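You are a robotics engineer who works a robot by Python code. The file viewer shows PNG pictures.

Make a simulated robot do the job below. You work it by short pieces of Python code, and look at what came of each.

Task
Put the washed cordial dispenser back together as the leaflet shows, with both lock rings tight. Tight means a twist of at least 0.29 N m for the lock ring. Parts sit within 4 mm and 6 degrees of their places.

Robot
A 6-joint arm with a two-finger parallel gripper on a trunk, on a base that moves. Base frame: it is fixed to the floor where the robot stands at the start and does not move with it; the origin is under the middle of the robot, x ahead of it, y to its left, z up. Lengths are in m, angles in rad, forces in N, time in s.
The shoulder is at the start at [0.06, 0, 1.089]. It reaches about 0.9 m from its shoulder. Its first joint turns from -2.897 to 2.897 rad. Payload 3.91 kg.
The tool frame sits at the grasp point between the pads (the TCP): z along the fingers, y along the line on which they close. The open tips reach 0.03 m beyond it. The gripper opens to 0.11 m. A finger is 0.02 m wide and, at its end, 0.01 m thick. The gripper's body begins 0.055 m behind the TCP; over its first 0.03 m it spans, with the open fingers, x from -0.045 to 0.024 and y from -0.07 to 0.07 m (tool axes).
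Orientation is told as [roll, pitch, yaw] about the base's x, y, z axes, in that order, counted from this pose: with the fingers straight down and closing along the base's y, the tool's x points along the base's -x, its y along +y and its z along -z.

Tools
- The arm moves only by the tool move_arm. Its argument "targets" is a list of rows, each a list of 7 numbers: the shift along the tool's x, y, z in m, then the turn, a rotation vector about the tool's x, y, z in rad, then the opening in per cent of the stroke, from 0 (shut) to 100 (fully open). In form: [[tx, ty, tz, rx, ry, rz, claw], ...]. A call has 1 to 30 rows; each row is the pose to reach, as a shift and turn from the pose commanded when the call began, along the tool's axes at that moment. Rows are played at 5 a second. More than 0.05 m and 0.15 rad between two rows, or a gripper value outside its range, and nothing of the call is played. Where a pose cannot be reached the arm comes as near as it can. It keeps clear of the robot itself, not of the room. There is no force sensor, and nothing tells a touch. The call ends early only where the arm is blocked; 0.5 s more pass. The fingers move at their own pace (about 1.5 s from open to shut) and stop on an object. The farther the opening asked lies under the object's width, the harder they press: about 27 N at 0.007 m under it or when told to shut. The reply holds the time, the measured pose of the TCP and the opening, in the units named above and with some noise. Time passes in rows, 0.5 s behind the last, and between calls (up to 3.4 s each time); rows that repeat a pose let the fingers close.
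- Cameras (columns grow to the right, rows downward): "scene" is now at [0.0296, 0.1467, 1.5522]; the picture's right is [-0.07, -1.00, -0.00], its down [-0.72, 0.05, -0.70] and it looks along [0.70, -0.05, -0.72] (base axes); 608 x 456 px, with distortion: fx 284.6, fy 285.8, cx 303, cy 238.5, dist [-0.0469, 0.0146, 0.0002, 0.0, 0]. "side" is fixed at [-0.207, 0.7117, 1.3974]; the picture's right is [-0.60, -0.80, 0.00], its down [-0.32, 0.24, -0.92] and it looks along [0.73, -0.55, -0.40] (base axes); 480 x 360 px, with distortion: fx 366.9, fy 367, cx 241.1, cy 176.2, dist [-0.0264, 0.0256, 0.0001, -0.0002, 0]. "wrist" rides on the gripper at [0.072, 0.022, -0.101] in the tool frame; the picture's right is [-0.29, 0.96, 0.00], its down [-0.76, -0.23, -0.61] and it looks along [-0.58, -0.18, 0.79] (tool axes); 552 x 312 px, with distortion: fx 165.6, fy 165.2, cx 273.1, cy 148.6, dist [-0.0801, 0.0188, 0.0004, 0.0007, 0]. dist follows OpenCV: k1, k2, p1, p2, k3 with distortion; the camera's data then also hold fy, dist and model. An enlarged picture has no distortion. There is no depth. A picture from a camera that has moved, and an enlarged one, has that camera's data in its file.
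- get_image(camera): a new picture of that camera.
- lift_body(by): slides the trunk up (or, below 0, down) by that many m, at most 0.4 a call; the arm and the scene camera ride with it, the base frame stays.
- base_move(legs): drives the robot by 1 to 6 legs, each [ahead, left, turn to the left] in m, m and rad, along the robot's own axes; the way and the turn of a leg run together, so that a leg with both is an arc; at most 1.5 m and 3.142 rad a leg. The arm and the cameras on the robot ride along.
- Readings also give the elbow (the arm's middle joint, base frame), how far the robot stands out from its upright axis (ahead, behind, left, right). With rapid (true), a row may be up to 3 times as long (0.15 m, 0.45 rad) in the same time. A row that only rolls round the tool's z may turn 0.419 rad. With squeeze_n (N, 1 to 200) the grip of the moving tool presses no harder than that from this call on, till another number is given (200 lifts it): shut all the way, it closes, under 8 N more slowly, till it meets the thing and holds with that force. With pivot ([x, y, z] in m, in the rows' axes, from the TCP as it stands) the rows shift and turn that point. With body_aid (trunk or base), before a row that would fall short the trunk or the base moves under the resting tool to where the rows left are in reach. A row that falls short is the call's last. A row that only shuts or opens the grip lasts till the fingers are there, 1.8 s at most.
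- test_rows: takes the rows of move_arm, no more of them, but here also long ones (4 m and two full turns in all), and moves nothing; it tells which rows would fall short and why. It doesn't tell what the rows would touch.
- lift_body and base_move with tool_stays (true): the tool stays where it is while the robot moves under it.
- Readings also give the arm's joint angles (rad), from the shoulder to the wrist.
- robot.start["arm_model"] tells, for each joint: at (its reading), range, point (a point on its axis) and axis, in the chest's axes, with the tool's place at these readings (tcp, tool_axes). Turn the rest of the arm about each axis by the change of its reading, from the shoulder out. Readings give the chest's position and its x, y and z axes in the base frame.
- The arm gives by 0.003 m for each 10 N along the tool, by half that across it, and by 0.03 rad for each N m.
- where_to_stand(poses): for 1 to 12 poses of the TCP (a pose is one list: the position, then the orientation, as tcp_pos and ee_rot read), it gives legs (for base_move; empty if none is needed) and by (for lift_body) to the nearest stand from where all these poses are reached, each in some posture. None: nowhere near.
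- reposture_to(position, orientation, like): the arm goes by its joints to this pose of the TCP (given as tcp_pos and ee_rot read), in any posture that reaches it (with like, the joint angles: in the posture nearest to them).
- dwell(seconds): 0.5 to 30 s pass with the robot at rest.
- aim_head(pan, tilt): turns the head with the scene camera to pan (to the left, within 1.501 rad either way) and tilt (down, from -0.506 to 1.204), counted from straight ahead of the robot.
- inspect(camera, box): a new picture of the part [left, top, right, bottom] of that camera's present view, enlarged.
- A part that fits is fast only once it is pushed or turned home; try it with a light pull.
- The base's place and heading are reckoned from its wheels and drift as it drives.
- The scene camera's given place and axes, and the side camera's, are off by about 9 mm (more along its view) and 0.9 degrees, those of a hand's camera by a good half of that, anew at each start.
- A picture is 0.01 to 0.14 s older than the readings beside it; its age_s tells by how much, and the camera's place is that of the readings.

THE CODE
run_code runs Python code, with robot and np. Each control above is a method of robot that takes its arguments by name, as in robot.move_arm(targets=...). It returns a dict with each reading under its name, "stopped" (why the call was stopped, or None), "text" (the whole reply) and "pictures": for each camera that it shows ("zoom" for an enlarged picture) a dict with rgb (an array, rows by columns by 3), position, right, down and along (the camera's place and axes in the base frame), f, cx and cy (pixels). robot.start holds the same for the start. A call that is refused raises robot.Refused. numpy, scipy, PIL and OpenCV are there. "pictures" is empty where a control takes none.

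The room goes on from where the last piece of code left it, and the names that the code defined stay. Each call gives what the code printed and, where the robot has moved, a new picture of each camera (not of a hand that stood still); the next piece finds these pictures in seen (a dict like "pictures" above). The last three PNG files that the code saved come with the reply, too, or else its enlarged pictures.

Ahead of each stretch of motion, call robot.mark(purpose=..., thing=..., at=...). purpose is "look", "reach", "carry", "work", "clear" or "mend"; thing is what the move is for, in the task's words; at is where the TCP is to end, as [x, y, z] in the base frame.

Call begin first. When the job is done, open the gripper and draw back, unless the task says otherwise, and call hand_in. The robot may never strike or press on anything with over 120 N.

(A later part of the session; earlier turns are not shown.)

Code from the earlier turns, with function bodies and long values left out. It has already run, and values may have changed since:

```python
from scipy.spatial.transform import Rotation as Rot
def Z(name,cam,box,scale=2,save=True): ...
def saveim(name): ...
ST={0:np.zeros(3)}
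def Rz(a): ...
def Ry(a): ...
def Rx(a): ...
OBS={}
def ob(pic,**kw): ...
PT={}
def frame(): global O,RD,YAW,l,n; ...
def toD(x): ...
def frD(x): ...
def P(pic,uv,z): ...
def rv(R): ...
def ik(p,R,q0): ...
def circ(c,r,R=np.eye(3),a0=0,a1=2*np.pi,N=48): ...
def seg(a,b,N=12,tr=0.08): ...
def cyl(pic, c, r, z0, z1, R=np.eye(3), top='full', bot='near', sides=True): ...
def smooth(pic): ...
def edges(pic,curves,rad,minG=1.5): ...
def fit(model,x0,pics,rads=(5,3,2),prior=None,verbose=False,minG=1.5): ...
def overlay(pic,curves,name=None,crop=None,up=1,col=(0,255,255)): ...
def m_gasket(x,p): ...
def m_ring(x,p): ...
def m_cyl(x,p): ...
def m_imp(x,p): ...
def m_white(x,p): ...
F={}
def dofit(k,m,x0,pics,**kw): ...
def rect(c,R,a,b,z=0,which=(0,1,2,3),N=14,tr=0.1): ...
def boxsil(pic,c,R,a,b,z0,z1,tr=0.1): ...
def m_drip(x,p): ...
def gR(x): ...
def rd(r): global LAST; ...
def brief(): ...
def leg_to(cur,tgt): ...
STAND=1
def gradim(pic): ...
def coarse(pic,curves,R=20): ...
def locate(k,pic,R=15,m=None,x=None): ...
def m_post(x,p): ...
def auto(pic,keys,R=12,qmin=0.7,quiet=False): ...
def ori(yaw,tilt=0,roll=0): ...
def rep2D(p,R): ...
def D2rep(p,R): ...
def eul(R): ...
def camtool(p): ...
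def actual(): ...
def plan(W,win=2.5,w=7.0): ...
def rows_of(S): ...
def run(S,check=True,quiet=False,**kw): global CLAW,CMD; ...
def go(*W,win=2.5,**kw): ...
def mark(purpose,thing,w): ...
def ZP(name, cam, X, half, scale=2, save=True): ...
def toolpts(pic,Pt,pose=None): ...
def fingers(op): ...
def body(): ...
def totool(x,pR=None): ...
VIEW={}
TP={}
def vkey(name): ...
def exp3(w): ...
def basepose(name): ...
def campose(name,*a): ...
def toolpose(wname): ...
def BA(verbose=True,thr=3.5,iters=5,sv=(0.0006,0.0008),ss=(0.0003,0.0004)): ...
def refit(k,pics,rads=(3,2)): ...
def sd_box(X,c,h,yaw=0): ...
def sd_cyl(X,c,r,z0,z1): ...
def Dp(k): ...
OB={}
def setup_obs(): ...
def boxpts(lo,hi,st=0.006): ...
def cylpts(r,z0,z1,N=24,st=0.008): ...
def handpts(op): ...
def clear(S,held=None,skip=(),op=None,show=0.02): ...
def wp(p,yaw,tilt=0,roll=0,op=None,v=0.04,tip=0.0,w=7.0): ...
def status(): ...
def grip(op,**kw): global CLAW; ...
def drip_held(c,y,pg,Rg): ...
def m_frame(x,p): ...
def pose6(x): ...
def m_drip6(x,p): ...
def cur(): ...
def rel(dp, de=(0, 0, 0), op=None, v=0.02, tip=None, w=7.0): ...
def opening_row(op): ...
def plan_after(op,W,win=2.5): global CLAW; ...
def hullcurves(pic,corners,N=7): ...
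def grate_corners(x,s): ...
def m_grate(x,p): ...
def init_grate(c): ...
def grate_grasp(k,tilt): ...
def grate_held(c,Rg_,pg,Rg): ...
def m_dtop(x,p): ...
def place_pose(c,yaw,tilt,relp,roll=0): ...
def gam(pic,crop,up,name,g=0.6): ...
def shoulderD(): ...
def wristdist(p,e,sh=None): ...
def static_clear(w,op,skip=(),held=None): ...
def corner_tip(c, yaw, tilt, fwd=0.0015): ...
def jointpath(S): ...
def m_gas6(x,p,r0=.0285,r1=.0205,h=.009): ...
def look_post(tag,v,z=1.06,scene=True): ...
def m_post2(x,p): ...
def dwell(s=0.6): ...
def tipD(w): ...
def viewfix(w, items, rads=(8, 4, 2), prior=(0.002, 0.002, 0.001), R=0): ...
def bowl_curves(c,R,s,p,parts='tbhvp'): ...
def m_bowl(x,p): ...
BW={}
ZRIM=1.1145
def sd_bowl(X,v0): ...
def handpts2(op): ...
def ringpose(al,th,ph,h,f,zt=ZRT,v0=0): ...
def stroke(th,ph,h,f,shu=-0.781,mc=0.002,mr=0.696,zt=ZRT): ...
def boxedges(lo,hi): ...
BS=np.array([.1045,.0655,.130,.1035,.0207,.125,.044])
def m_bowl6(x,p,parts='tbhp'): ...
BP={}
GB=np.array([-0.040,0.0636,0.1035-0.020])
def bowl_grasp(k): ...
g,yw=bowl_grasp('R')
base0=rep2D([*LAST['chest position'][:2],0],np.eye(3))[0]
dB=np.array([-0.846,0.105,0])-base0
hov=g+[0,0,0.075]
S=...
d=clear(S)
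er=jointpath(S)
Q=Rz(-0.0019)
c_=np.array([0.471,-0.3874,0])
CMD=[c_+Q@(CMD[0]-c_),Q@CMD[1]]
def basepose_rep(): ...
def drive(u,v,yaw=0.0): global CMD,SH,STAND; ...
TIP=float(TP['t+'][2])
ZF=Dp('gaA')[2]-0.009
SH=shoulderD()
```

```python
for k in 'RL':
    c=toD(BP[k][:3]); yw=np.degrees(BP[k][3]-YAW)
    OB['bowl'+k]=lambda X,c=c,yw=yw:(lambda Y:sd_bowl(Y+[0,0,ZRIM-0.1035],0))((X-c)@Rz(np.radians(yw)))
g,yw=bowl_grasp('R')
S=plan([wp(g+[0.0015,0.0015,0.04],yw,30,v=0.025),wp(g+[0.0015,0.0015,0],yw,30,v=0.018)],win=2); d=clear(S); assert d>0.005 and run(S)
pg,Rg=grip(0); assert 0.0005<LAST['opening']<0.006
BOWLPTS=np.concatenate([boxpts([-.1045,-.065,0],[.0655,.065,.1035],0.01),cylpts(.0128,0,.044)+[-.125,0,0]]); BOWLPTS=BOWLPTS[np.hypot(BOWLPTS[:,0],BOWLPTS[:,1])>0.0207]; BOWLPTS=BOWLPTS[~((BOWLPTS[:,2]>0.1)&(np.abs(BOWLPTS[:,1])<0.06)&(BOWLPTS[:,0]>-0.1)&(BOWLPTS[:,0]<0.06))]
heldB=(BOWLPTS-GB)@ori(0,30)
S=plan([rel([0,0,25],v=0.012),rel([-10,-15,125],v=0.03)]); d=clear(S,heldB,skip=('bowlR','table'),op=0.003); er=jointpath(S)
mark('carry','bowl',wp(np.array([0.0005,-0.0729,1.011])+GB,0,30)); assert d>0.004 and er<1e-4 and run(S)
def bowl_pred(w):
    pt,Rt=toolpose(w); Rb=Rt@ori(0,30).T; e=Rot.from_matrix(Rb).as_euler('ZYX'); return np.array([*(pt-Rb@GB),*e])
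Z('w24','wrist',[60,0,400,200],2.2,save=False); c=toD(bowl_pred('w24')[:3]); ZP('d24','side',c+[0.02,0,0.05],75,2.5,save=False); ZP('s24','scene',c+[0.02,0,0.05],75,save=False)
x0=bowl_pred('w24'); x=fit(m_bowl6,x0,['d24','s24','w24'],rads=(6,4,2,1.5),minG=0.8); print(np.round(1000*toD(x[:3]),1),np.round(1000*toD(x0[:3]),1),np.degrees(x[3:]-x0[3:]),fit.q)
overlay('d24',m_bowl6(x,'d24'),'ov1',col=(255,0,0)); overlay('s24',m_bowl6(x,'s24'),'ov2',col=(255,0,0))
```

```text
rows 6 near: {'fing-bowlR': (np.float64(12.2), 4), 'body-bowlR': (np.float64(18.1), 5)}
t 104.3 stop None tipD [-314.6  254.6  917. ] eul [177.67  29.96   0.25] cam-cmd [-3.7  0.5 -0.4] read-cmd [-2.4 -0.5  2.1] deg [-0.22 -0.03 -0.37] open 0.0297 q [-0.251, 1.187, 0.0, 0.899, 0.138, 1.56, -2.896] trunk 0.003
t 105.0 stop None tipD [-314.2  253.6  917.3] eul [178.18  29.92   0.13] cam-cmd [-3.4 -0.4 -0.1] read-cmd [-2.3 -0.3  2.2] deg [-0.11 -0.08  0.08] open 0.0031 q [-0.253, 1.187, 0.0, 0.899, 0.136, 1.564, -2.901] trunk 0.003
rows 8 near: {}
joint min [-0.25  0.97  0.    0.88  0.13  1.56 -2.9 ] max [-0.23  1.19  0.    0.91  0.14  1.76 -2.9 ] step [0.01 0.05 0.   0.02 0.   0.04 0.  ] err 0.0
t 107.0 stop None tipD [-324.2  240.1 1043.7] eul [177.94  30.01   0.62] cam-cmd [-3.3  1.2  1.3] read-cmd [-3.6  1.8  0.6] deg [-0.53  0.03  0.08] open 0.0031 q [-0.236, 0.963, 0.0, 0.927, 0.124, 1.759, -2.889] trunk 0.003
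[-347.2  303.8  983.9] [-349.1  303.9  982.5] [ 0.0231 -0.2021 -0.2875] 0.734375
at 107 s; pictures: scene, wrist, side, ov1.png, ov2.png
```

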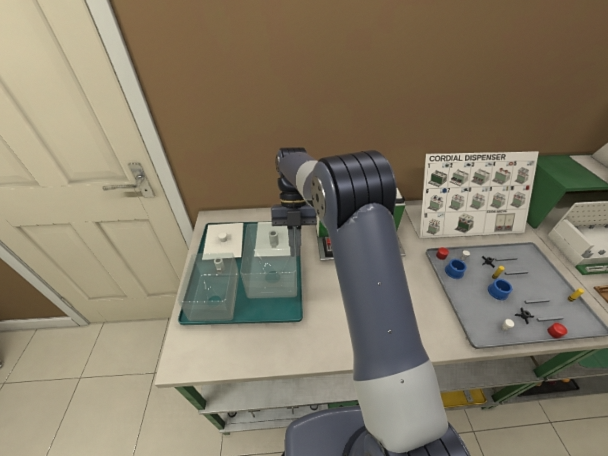

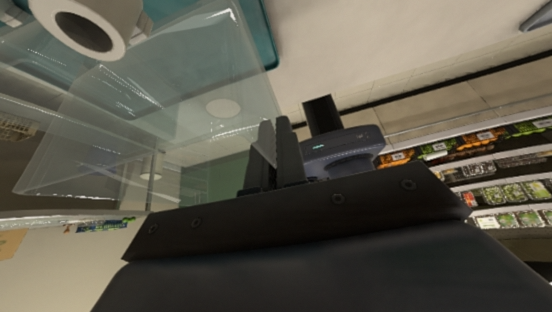

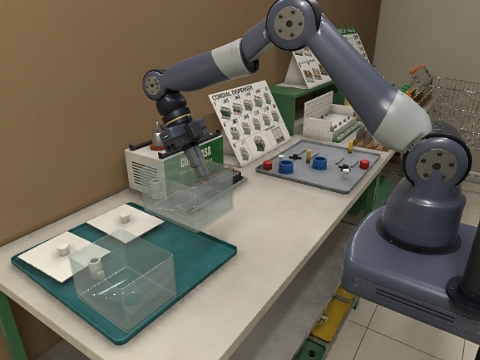

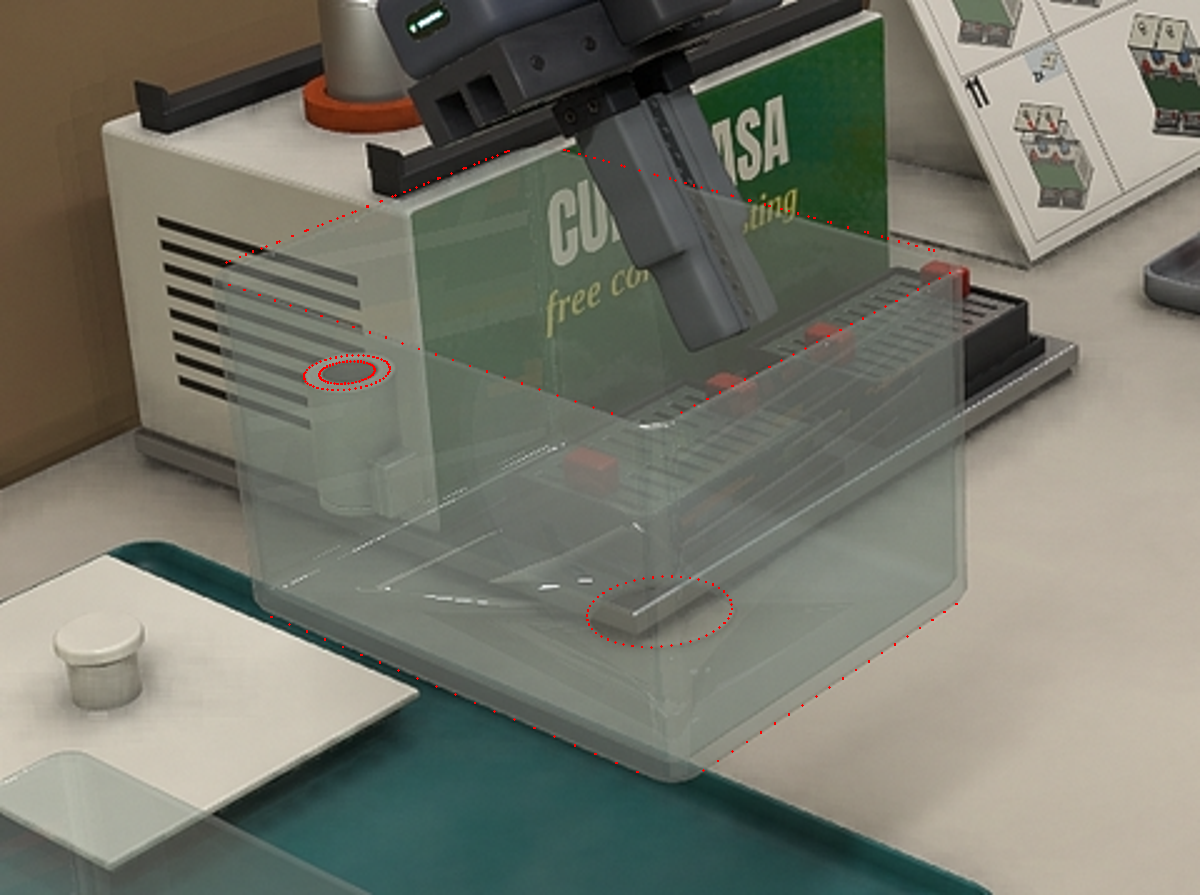

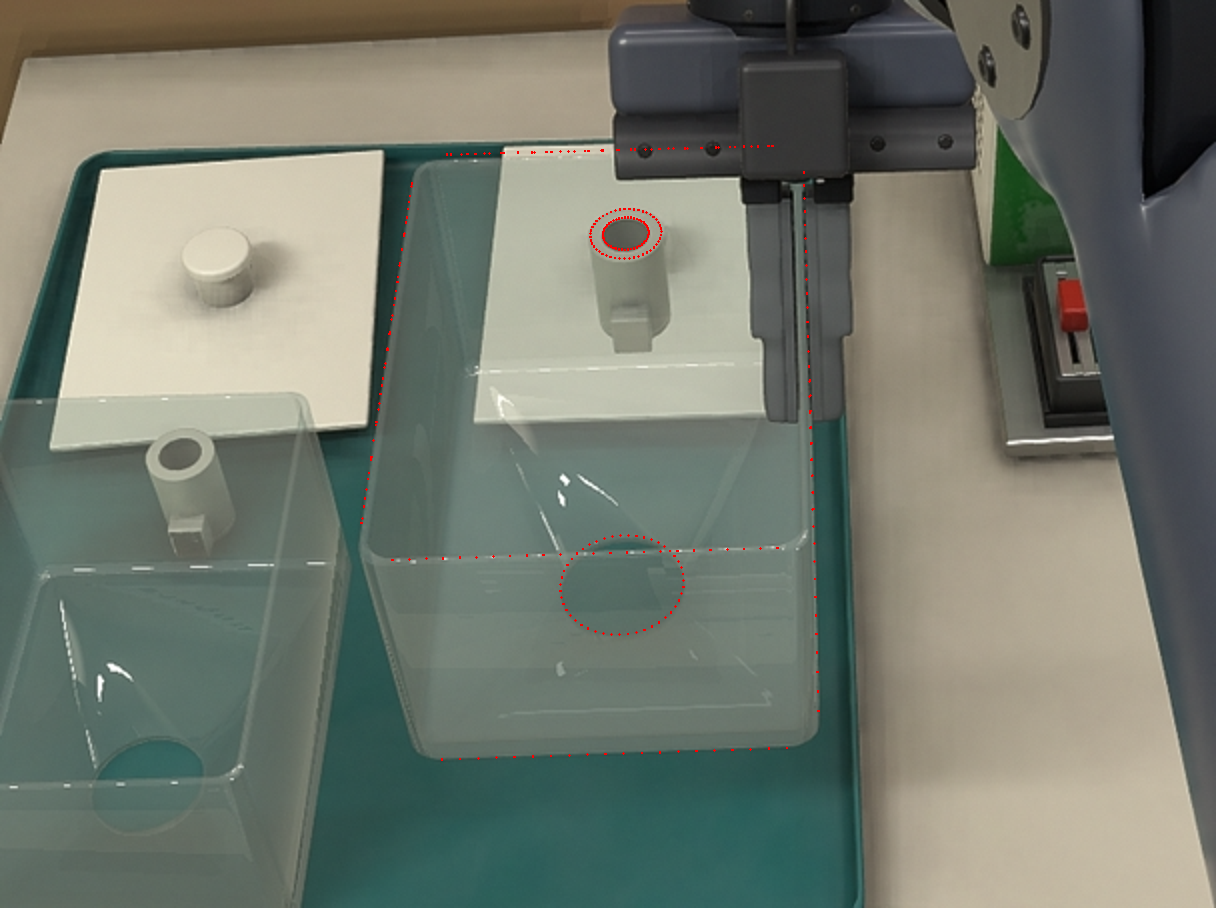

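```python
for k,uv in dict(s1=(644,150),s2=(712,148),s3=(878,144),s4=(945,142)).items(): pass
OB.pop('bowlR'); relB=np.array([-0.0405,0.0636,0.0825])
pP=np.array([0.0005,-0.0729,1.011])+relB
S=plan([wp([-0.34,0.16,1.14],115,30,w=7.5),wp([-0.22,0.02,1.188],15,30,w=7.5),wp(pP+[-0.05,0,0.092],0,30),wp(pP+[0,0,0.088],0,30,v=0.02),wp(pP+[0,0,0.052],0,30,v=0.012)])
d=clear(S,heldB,op=0.003); er=jointpath(S)
assert d>0.003 and er<1e-4 and run(S)
def look_bowl(tag,v,z):
    Z('w'+tag,'wrist',[60,0,400,200],2.2,save=False); ZP('d'+tag,'side',[-0.03,v,z],62,2.5,save=False); ZP('s'+tag,'scene',[-0.03,v,z],60,save=False)
look_bowl('25',-0.073,1.085)
x0=bowl_pred('w25'); x=fit(m_bowl6,x0,['d25','w25'],rads=(6,4,2,1.5),minG=0.8); print(np.round(1000*toD(x[:3]),1),np.round(1000*toD(x0[:3]),1),np.degrees(x[3:]-[YAW,0,0]),fit.q)
overlay('d25',m_bowl6(x,'d25'),'ov1',col=(255,0,0)); overlay('w25',m_bowl6(x,'w25')+m_post2(F['poR'][1],'w25'),'ov2',col=(255,0,0)); overlay('s25',m_bowl6(x,'s25'),'ov3',col=(255,0,0))
```

```text
rows 33 near: {'held-posts': (np.float64(3.6), 32)}
joint min [-0.24  0.53  0.    0.32  0.1   0.9  -2.89] max [ 0.24  1.12  0.    1.34  0.56  1.76 -0.19] step [0.04 0.11 0.   0.18 0.07 0.07 0.16] err 0.0
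t 114.5 stop None tipD [ -29.5  -11.7 1123.2] eul [-0.15 30.31 -0.06] cam-cmd [-2.7 -2.2  1.1] read-cmd [-4.6 -2.   0.2] deg [-0.05 -0.31 -0.19] open 0.0031 q [0.169, 1.089, 0.0, 0.445, 0.098, 1.086, -0.197] trunk 0.003
[  -5.3  -75.4 1063.9] [  -2.6  -75.5 1062.8] [-0.7281 -0.0263  0.3867] 0.6711281070745698
at 115 s; pictures: scene, wrist, side, ov1.png, ov2.png, ov3.png
```

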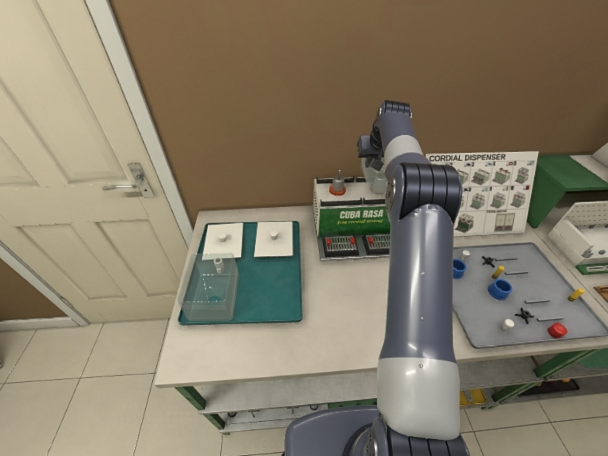

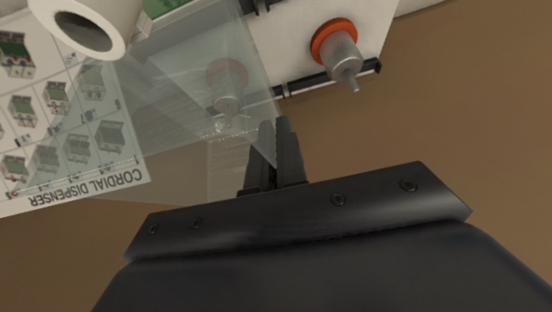

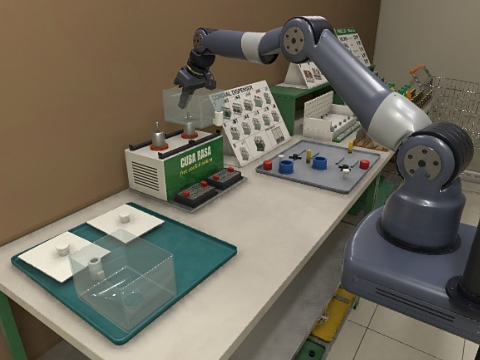

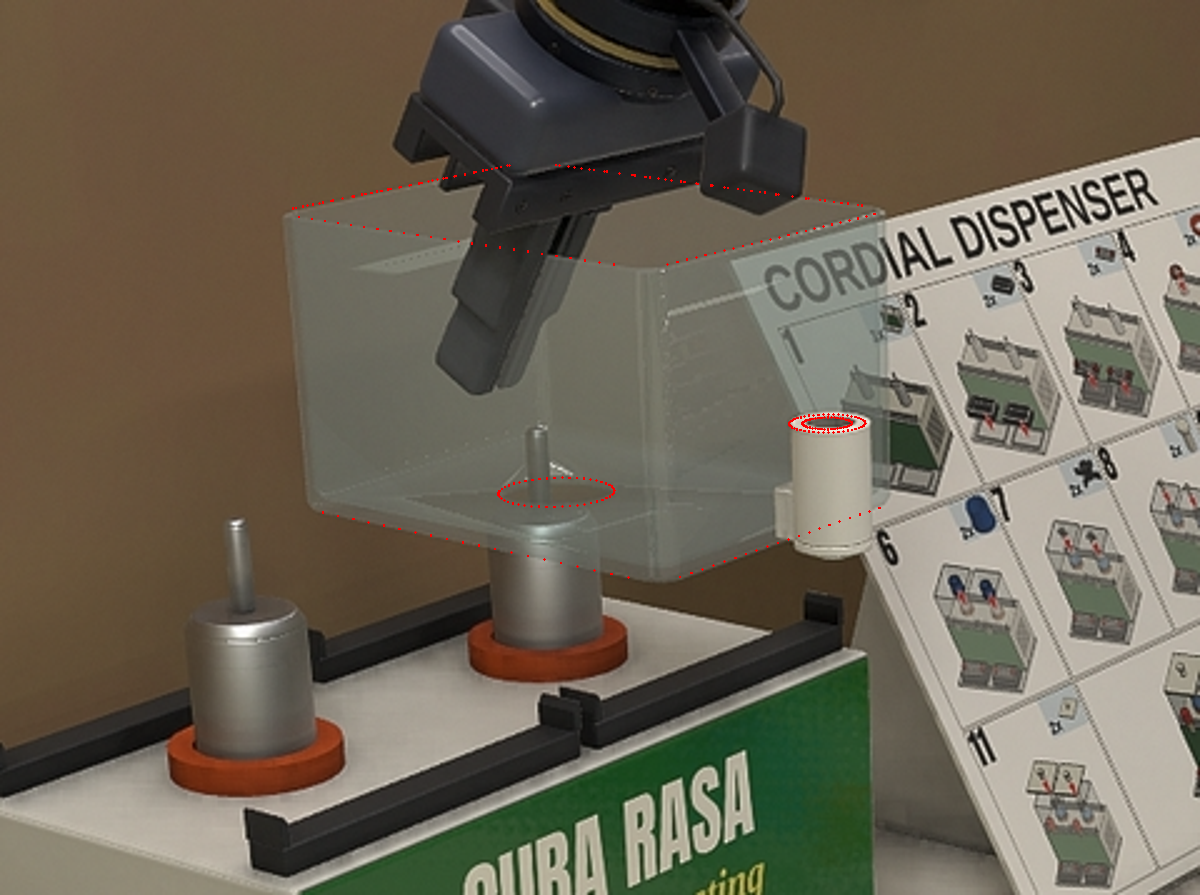

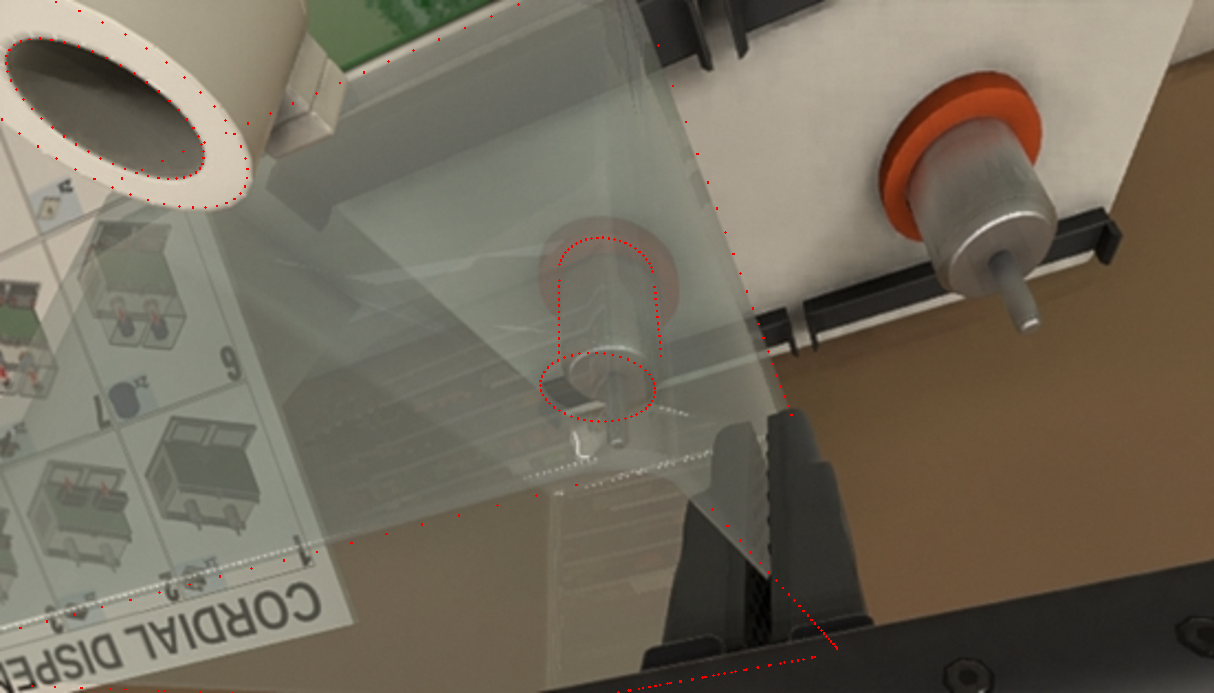

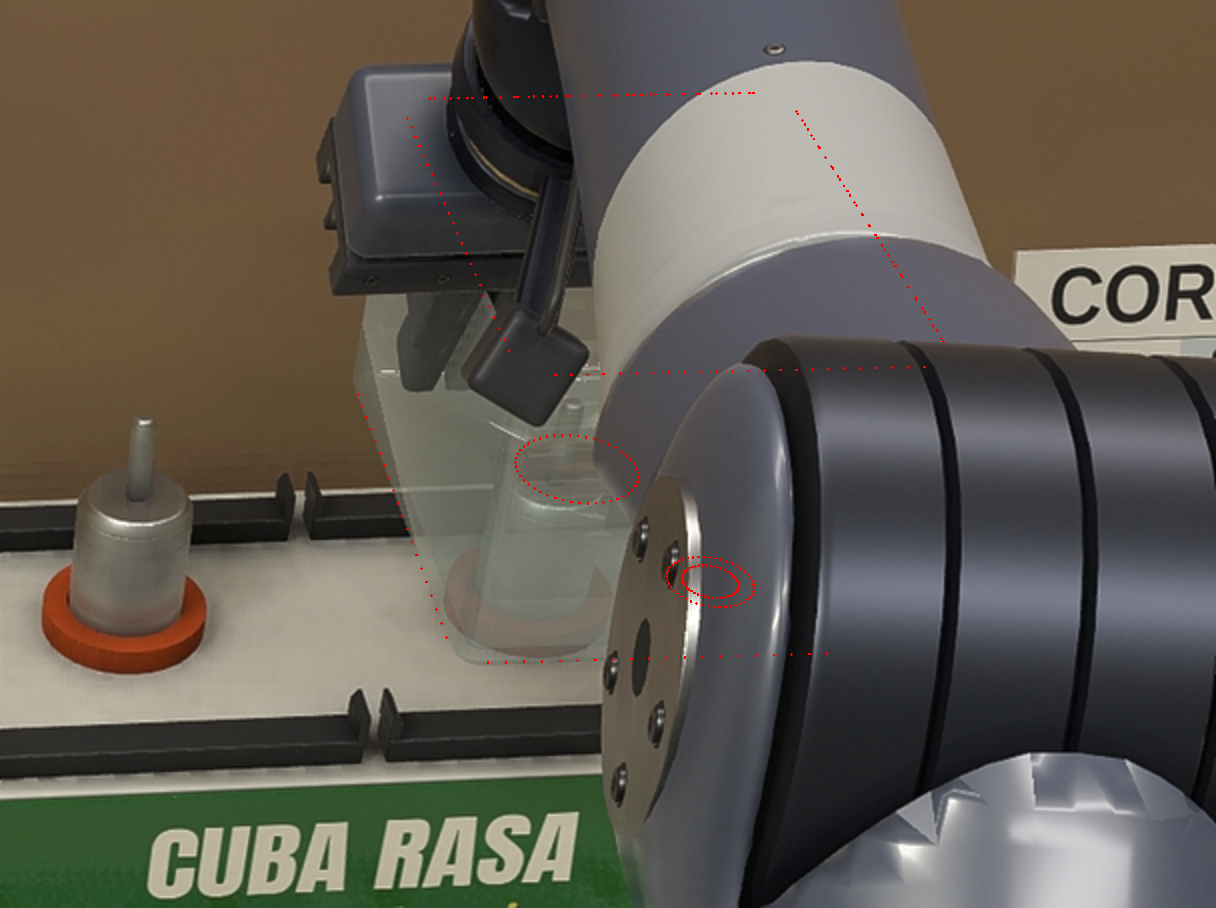

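```python
def m_post3(x,p): return cyl(p,[x[0],x[1],0],.0197,x[2]+0.012,x[2]+0.05,top=None,bot=None)+cyl(p,[x[0],x[1],0],.0035,x[2]+0.057,x[2]+0.083,top='far',bot=None)
ob('w25',shL=(1028,322),shR=(618,440)); ob('s25',shL=(144,421)); ob('d25',shL=(236,521),shR=(537,427))
viewfix('w25',[(m_post3,F['poL'][1]),(m_post3,F['poR'][1])],rads=(4,2,1.5))
x=fit(m_bowl6,x,['d25','w25'],rads=(3,2,1.5),minG=0.8); c=toD(x[:3]); e=np.degrees(x[3:]-[YAW,0,0]); print(np.round(1000*c,1),e,fit.q)
def relpiv(piv,dp,drot=(0,0,0),op=None,v=0.005,w=3.0):
    # turn about the point piv (dispenser frame, as measured) by drot = (yaw,pitch,roll) deg about the fixed axes, then shift by dp mm
    p,e=cur(); Q=Rz(np.radians(drot[0]))@Ry(np.radians(drot[1]))@Rx(np.radians(drot[2])); e2=eul(Q@ori(*e)); e2[0]+=360*np.round((e[0]-e2[0])/360)
    return dict(p=piv+Q@(p-piv)+np.array(dp)*1e-3,e=e2,op=op,v=v,w=w)
dl=(Dp('poR')-c)*1000; dr=(-e[0]*0.85,-e[1],-e[2]); print(dl,dr)
go(relpiv(c,[dl[0],dl[1],-1],dr,v=0.003),relpiv(c,[dl[0],dl[1],-14],dr,v=0.003),relpiv(c,[dl[0],dl[1],-38],dr,v=0.006),win=1.5)
look_bowl('26',-0.073,1.06)
viewfix('w26',[(m_post3,F['poL'][1]),(m_post3,F['poR'][1])],rads=(4,2,1.5))
x0=np.array([*frD([0.0005,-0.0729,c[2]-0.038]),YAW,0,0]); x=fit(m_bowl6,x0,['d26','w26'],rads=(4,3,2,1.5),minG=0.8); c=toD(x[:3]); e=np.degrees(x[3:]-[YAW,0,0]); print(np.round(1000*c,1),e,fit.q)
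overlay('d26',m_bowl6(x,'d26'),'ov1',col=(255,0,0),crop=(150,150,1050,895)); overlay('s26',m_bowl6(x,'s26','b'),'ov3',col=(255,0,0),crop=(200,250,700,800),up=1.5)
```

```text
view shift [ 0.7 -1.   0.5] 0.83
[  -4.5  -76.3 1063.7] [-0.337   0.0189  0.0094] 0.7219152854511971
[  5.0001   3.4625 -61.4177] (np.float64(0.2864121881018054), np.float64(-0.018910396631816356), np.float64(-0.009402582470967409))
t 117.2 stop None tipD [ -26.    -6.2 1086.9] eul [-0.08 30.18 -0.05] cam-cmd [-3.7 -0.1  2.9] read-cmd [-5.5 -1.4  2.6] deg [-0.03 -0.17 -0.39] open 0.0031 q [0.162, 1.121, 0.0, 0.49, 0.099, 1.009, -0.199] trunk 0.003
view shift [ 1.3 -1.9  0.6] 0.85
[  -0.1  -72.1 1028.1] [-0.5189 -0.1325  0.2853] 0.7587548638132295
at 117 s; pictures: scene, wrist, side, ov1.png, ov3.png
```

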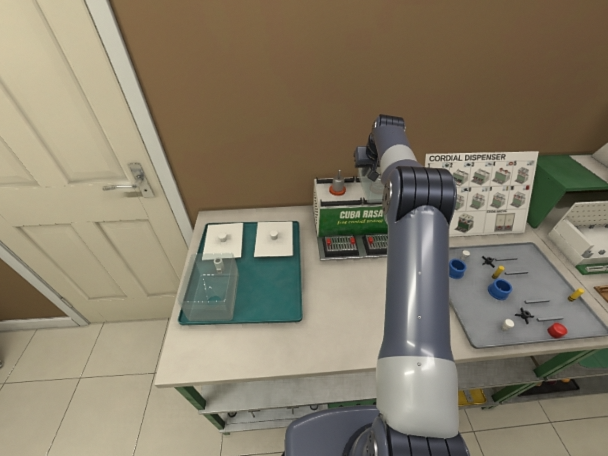

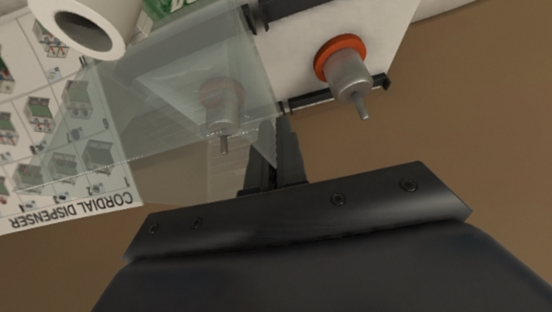

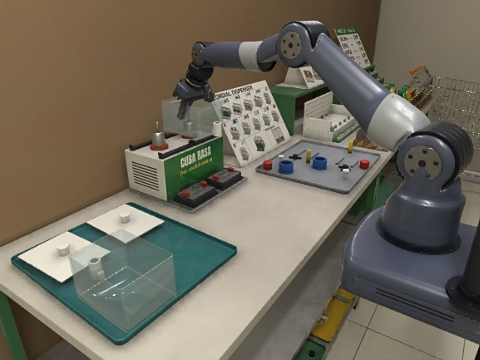

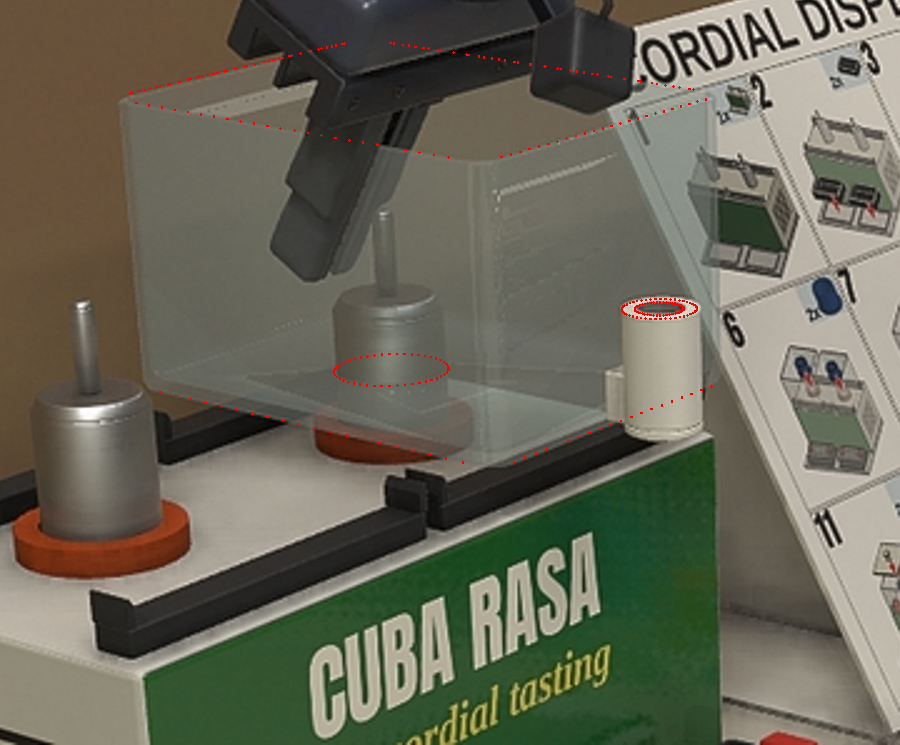

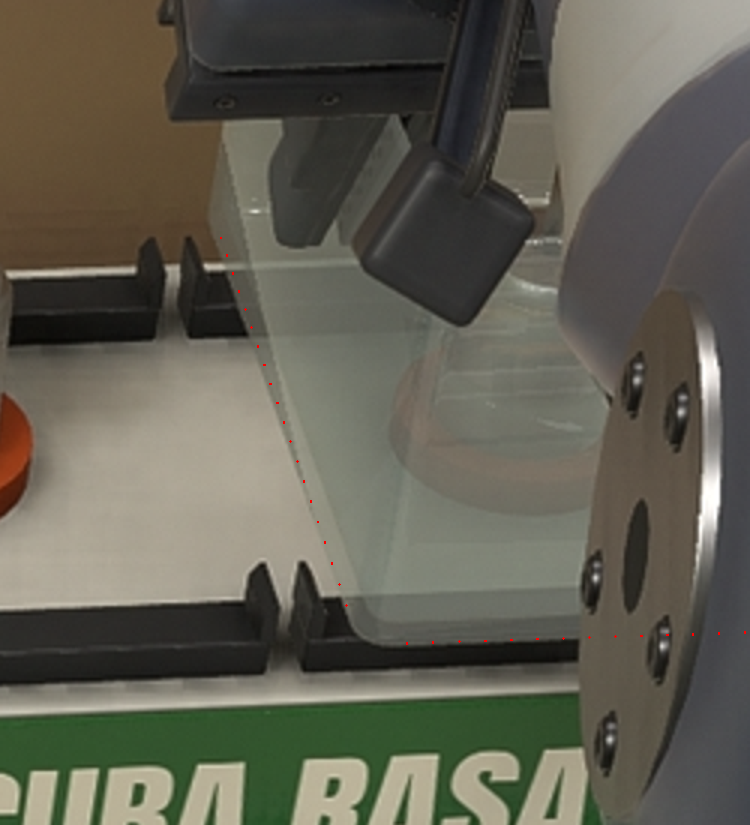

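```python
dr=(0.45,0.1,-0.2)
go(relpiv(c,[0.2,-0.6,-3],dr,v=0.003),relpiv(c,[0.2,-0.6,-18.6],dr,v=0.004),win=1.5)
look_bowl('27',-0.073,1.05)
viewfix('w27',[(m_post3,F['poL'][1]),(m_post3,F['poR'][1])],rads=(4,2,1.5))
x0=np.array([*frD([0.0005,-0.0729,1.011]),YAW,0,0]); x=fit(m_bowl6,x0,['d27','w27'],rads=(4,3,2,1.5),minG=0.8); c=toD(x[:3]); e=np.degrees(x[3:]-[YAW,0,0]); print(np.round(1000*c,1),e,fit.q)
overlay('d27',m_bowl6(x,'d27'),'ov1',col=(255,0,0),crop=(150,150,1050,895)); overlay('s27',m_bowl6(x,'s27','b'),'ov3',col=(255,0,0),crop=(200,250,700,800),up=1.5)
```

```text
t 118.8 stop None tipD [ -25.2   -8.6 1074.9] eul [ 0.48 30.16 -0.21] cam-cmd [-2.8 -1.9  9.7] read-cmd [-5.4 -1.7  9.9] deg [ 0.03 -0.25 -0.36] open 0.0031 q [0.166, 1.138, 0.0, 0.499, 0.105, 0.988, -0.213] trunk 0.003
view shift [ 0.3 -1.1 -2.1] 0.92
[   0.1  -73.7 1013.7] [-0.0625 -0.1387 -0.2683] 0.6471734892787524
at 119 s; pictures: scene, wrist, side, ov1.png, ov3.png
```

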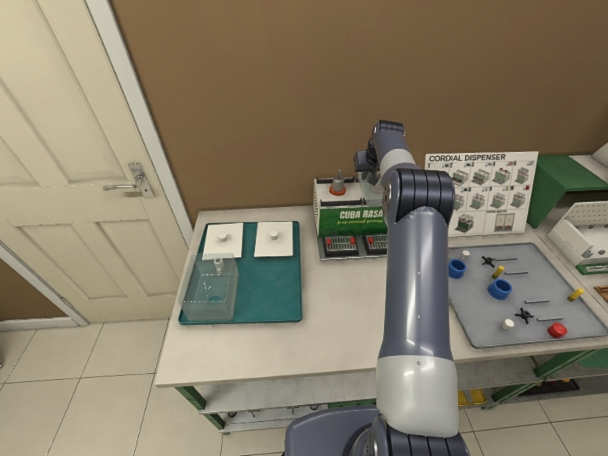

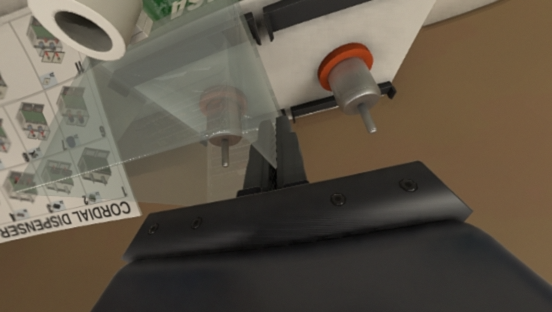

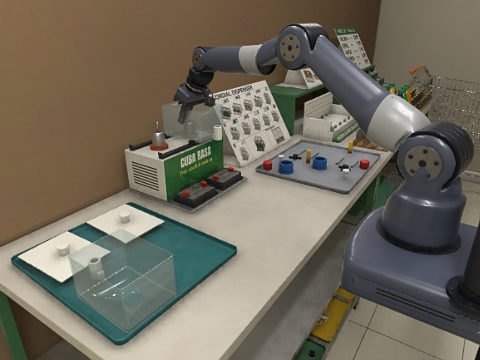

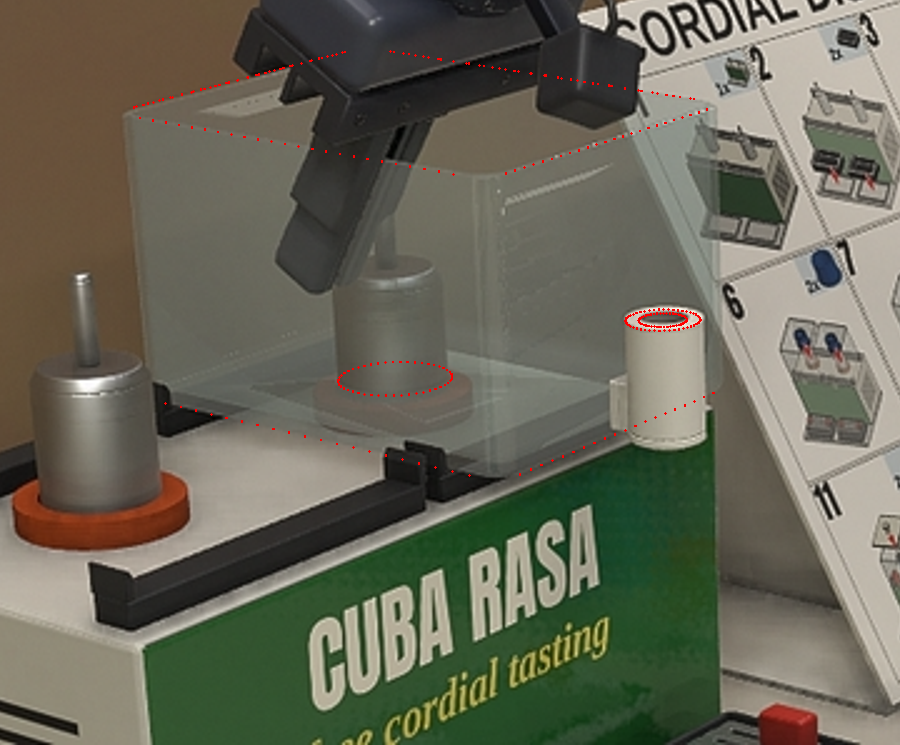

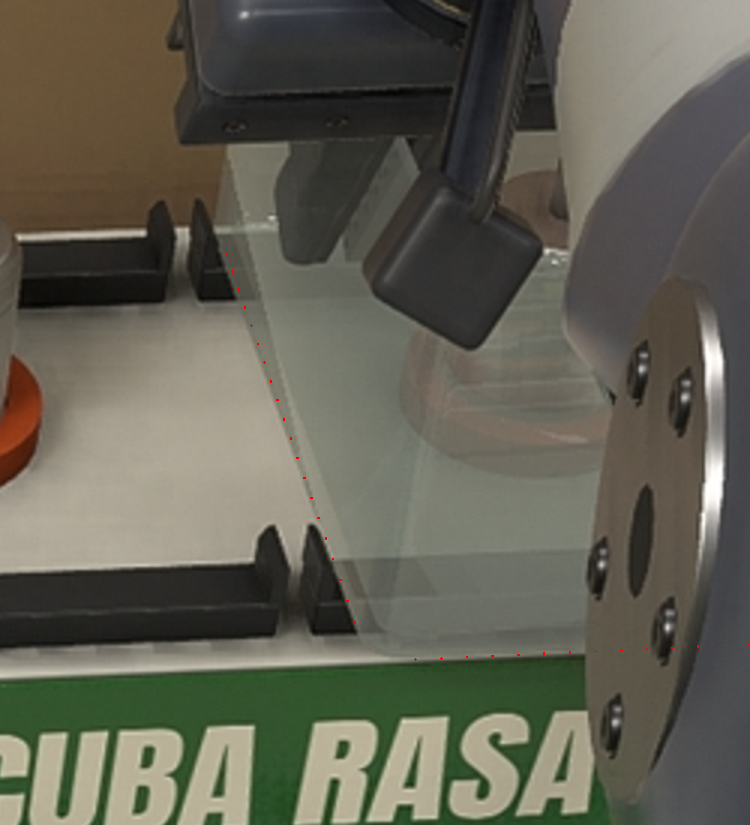

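```python
ZP('d28','side',[-0.04,-0.06,1.03],40,2.5,save=False); gam('d28',(100,200,1200,800),1.1,'ov1',0.8)
Z('w28','wrist',[170,0,330,130],2.2,save=False); saveim('w28')
xs=fit(m_bowl6,x0+[0,0,0.004,0,0,0],['d28','d27'],rads=(3,2,1.5),minG=0.8,prior=[.001,.001,.01,.005,.01,.01]); print(np.round(1000*toD(xs[:3]),1),np.degrees(xs[3:]-[YAW,0,0]),fit.q)
print(LAST['chest position'],LAST['chest axes'])
```

```text
[   3.   -76.9 1012.7] [0.4391 0.0841 0.1617] 0.7838827838827839
[0.0355, 0.007, 1.1465] [[0.95, 0.3121, -0.0008], [-0.3121, 0.95, -0.0003], [0.0007, 0.0006, 1.0]]
at 119 s; pictures: ov1.png, w28.png
```

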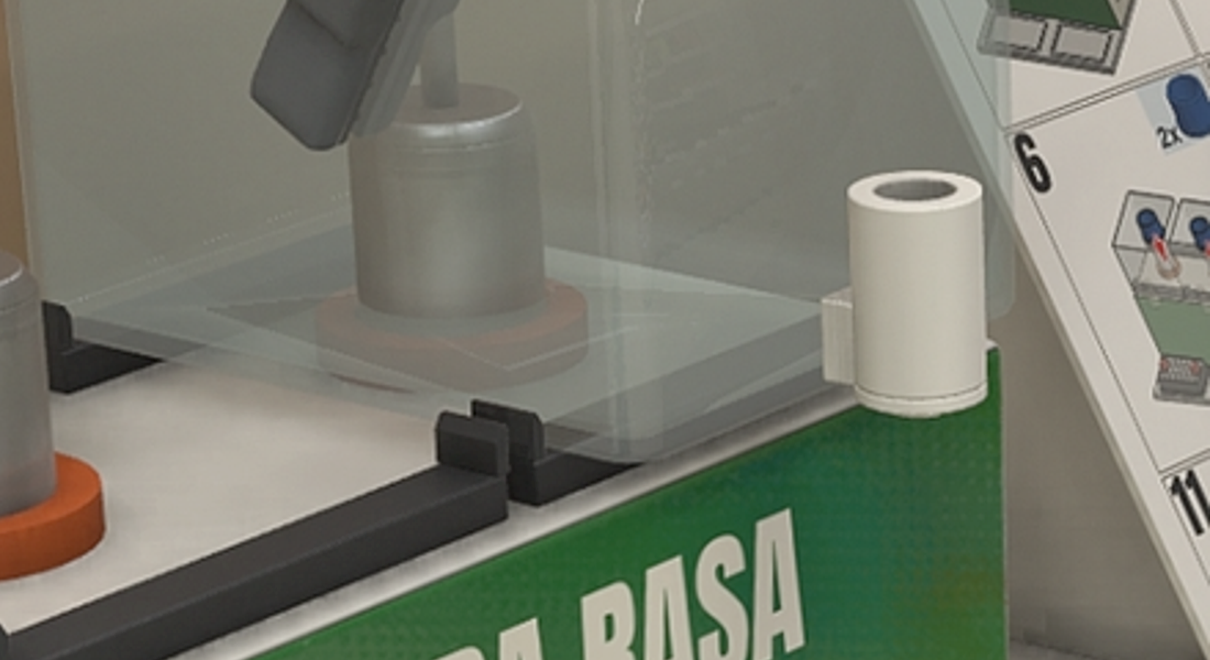

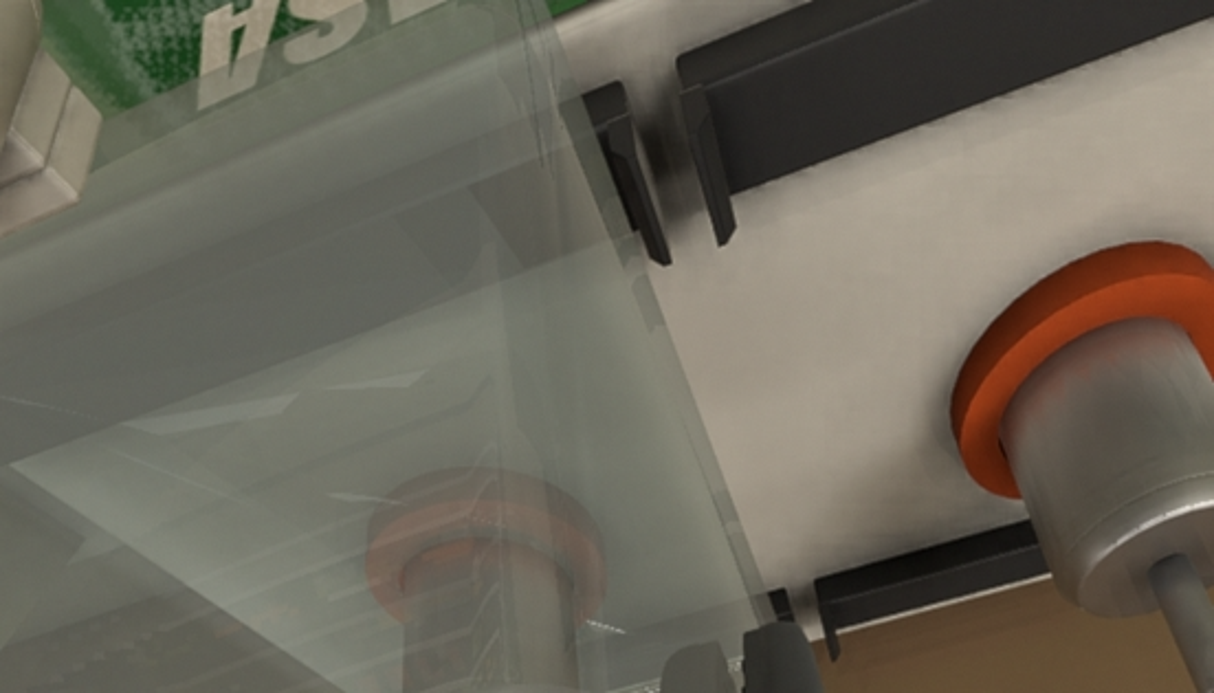

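```python
def m_rail(x,p):
    # x: front u, back u, top z, bottom z  for front and rear rails of the left bowl
    C=[]
    for (uf,ub) in ((x[0],x[1]),(x[4],x[5])):
        for u,z in ((uf,x[3]),(uf,x[2]),(ub,x[2])):
            C.append(frD(seg([u,0.012,z],[u,0.134,z],30,0)))
    return C
xr=fit(m_rail,[-0.0822,-0.0672,1.012,1.002,0.048,0.063],['d15','d0_top','s1_top','s0_top','s25','w25'],rads=(2,1.5),minG=0.8); print(np.round(1000*xr,1),fit.q)
overlay('d15',m_rail(xr,'d15'),'ov1',crop=(150,550,1150,895),up=1.2)
def m_tap(x,p): return cyl(p,[x[0],x[1],0],.0128,x[2]-0.040,x[2],bot=None)+[circ(x[:3],.0083)]
xt=fit(m_tap,frD([-0.1245,-0.0735,1.057]),['d28','w27'],rads=(6,3,2)); print('tap now',np.round(1000*toD(xt),1),fit.q)
xt0=fit(m_tap,PT['tapR'],['d0_bR','s0_bR','s23_b'],rads=(3,2)); print('tap on tray',np.round(1000*toD(xt0),1),fit.q,'floor',ZF)
overlay('d28',m_tap(xt,'d28')+[frD(c) for c in rect([-0.019,-0.0733,0],np.eye(3),.17,.13,xr[2],[2,3],N=60)],'ov2',crop=(100,300,1100,700),up=1.2,col=(255,0,0))
```

```text
[ -82.5  -66.3 1011.6 1002.8   47.4   63.6] 0.9326923076923077
tap now [-125.3  -72.3 1058.6] 0.7047619047619048
tap on tray [-212.5  313.2  902.1] 0.7277936962750716 floor 0.8572290032205296
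at 119 s; pictures: ov1.png, ov2.png
```

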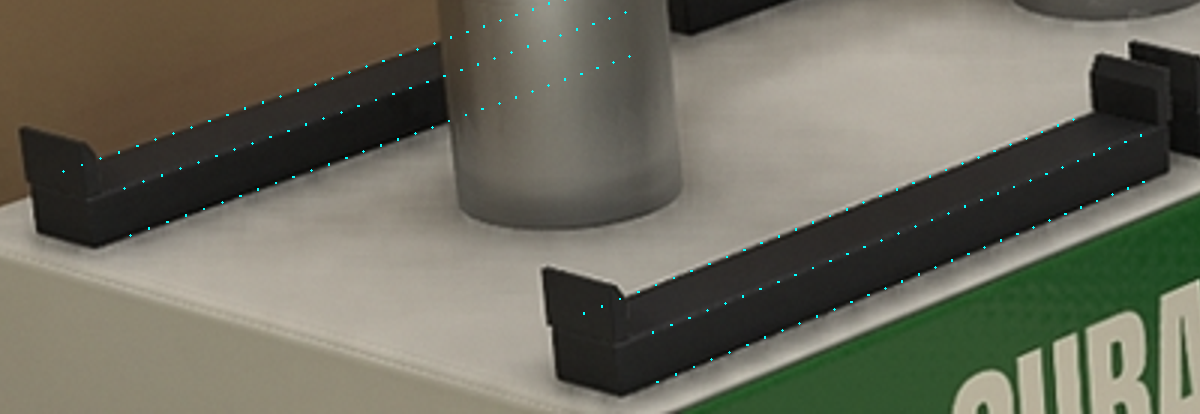

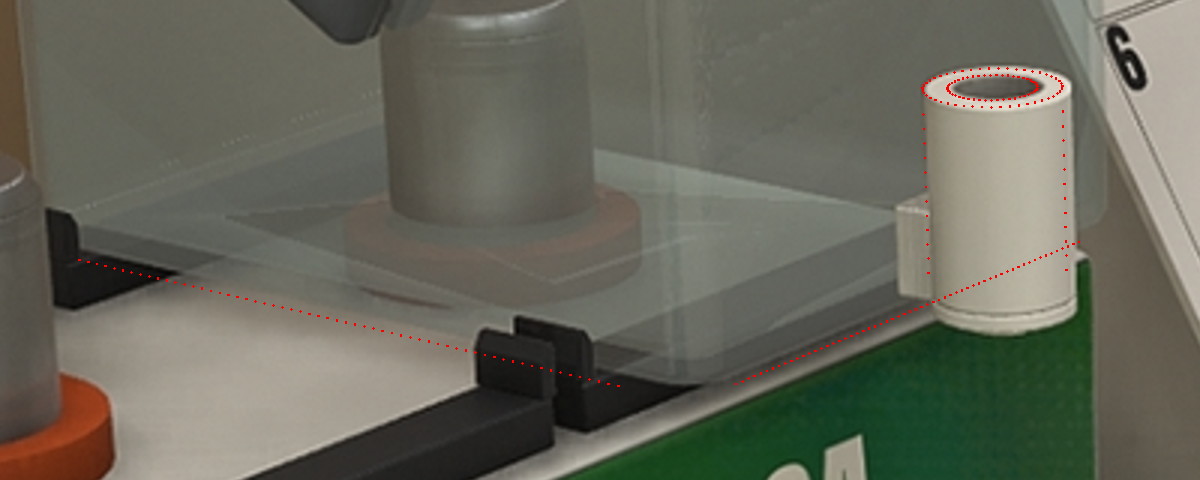

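```python
def m_gvis(x,p):
    o=campose(p)[0]; d=o-x[:3]; a=np.arctan2(d[1],d[0])
    return [circ(x[:3],.0285,np.eye(3),a-1.9,a+1.9,50),circ(x[:3]-[0,0,x[3]],.0285,np.eye(3),a-1.3,a+1.3,40)]
for k in ('poL','poR'):
    for pics in (['d25','w25'],['d26','w26'],['d27','w27']):
        x=fit(m_gvis,[*F[k][1][:2],1.0113,.009],pics,rads=(3,2,1.5),minG=0.8); print(k,pics,np.round(1000*toD(x[:3]),1),round(1000*x[3],1),round(fit.q,2))
gam('d28',(380,400,760,640),3.1,'ov1',0.7)
Z('w29','wrist',[205,60,300,135],2.2,save=False); gam('w29',(0,0,1214,693),1,'ov2',0.7)
```

```text
poL ['d25', 'w25'] [   1.3   73.  1011.9] 9.5 0.94
poL ['d26', 'w26'] [   0.5   72.9 1011.8] 9.3 0.93
poL ['d27', 'w27'] [  -0.    72.7 1011.7] 9.2 0.89
poR ['d25', 'w25'] [   0.7  -72.2 1012.5] 9.7 0.88
poR ['d26', 'w26'] [  -0.   -72.  1012.3] 9.5 0.92
poR ['d27', 'w27'] [  -0.3  -71.9 1012.4] 9.8 0.95
at 119 s; pictures: ov1.png, ov2.png
```

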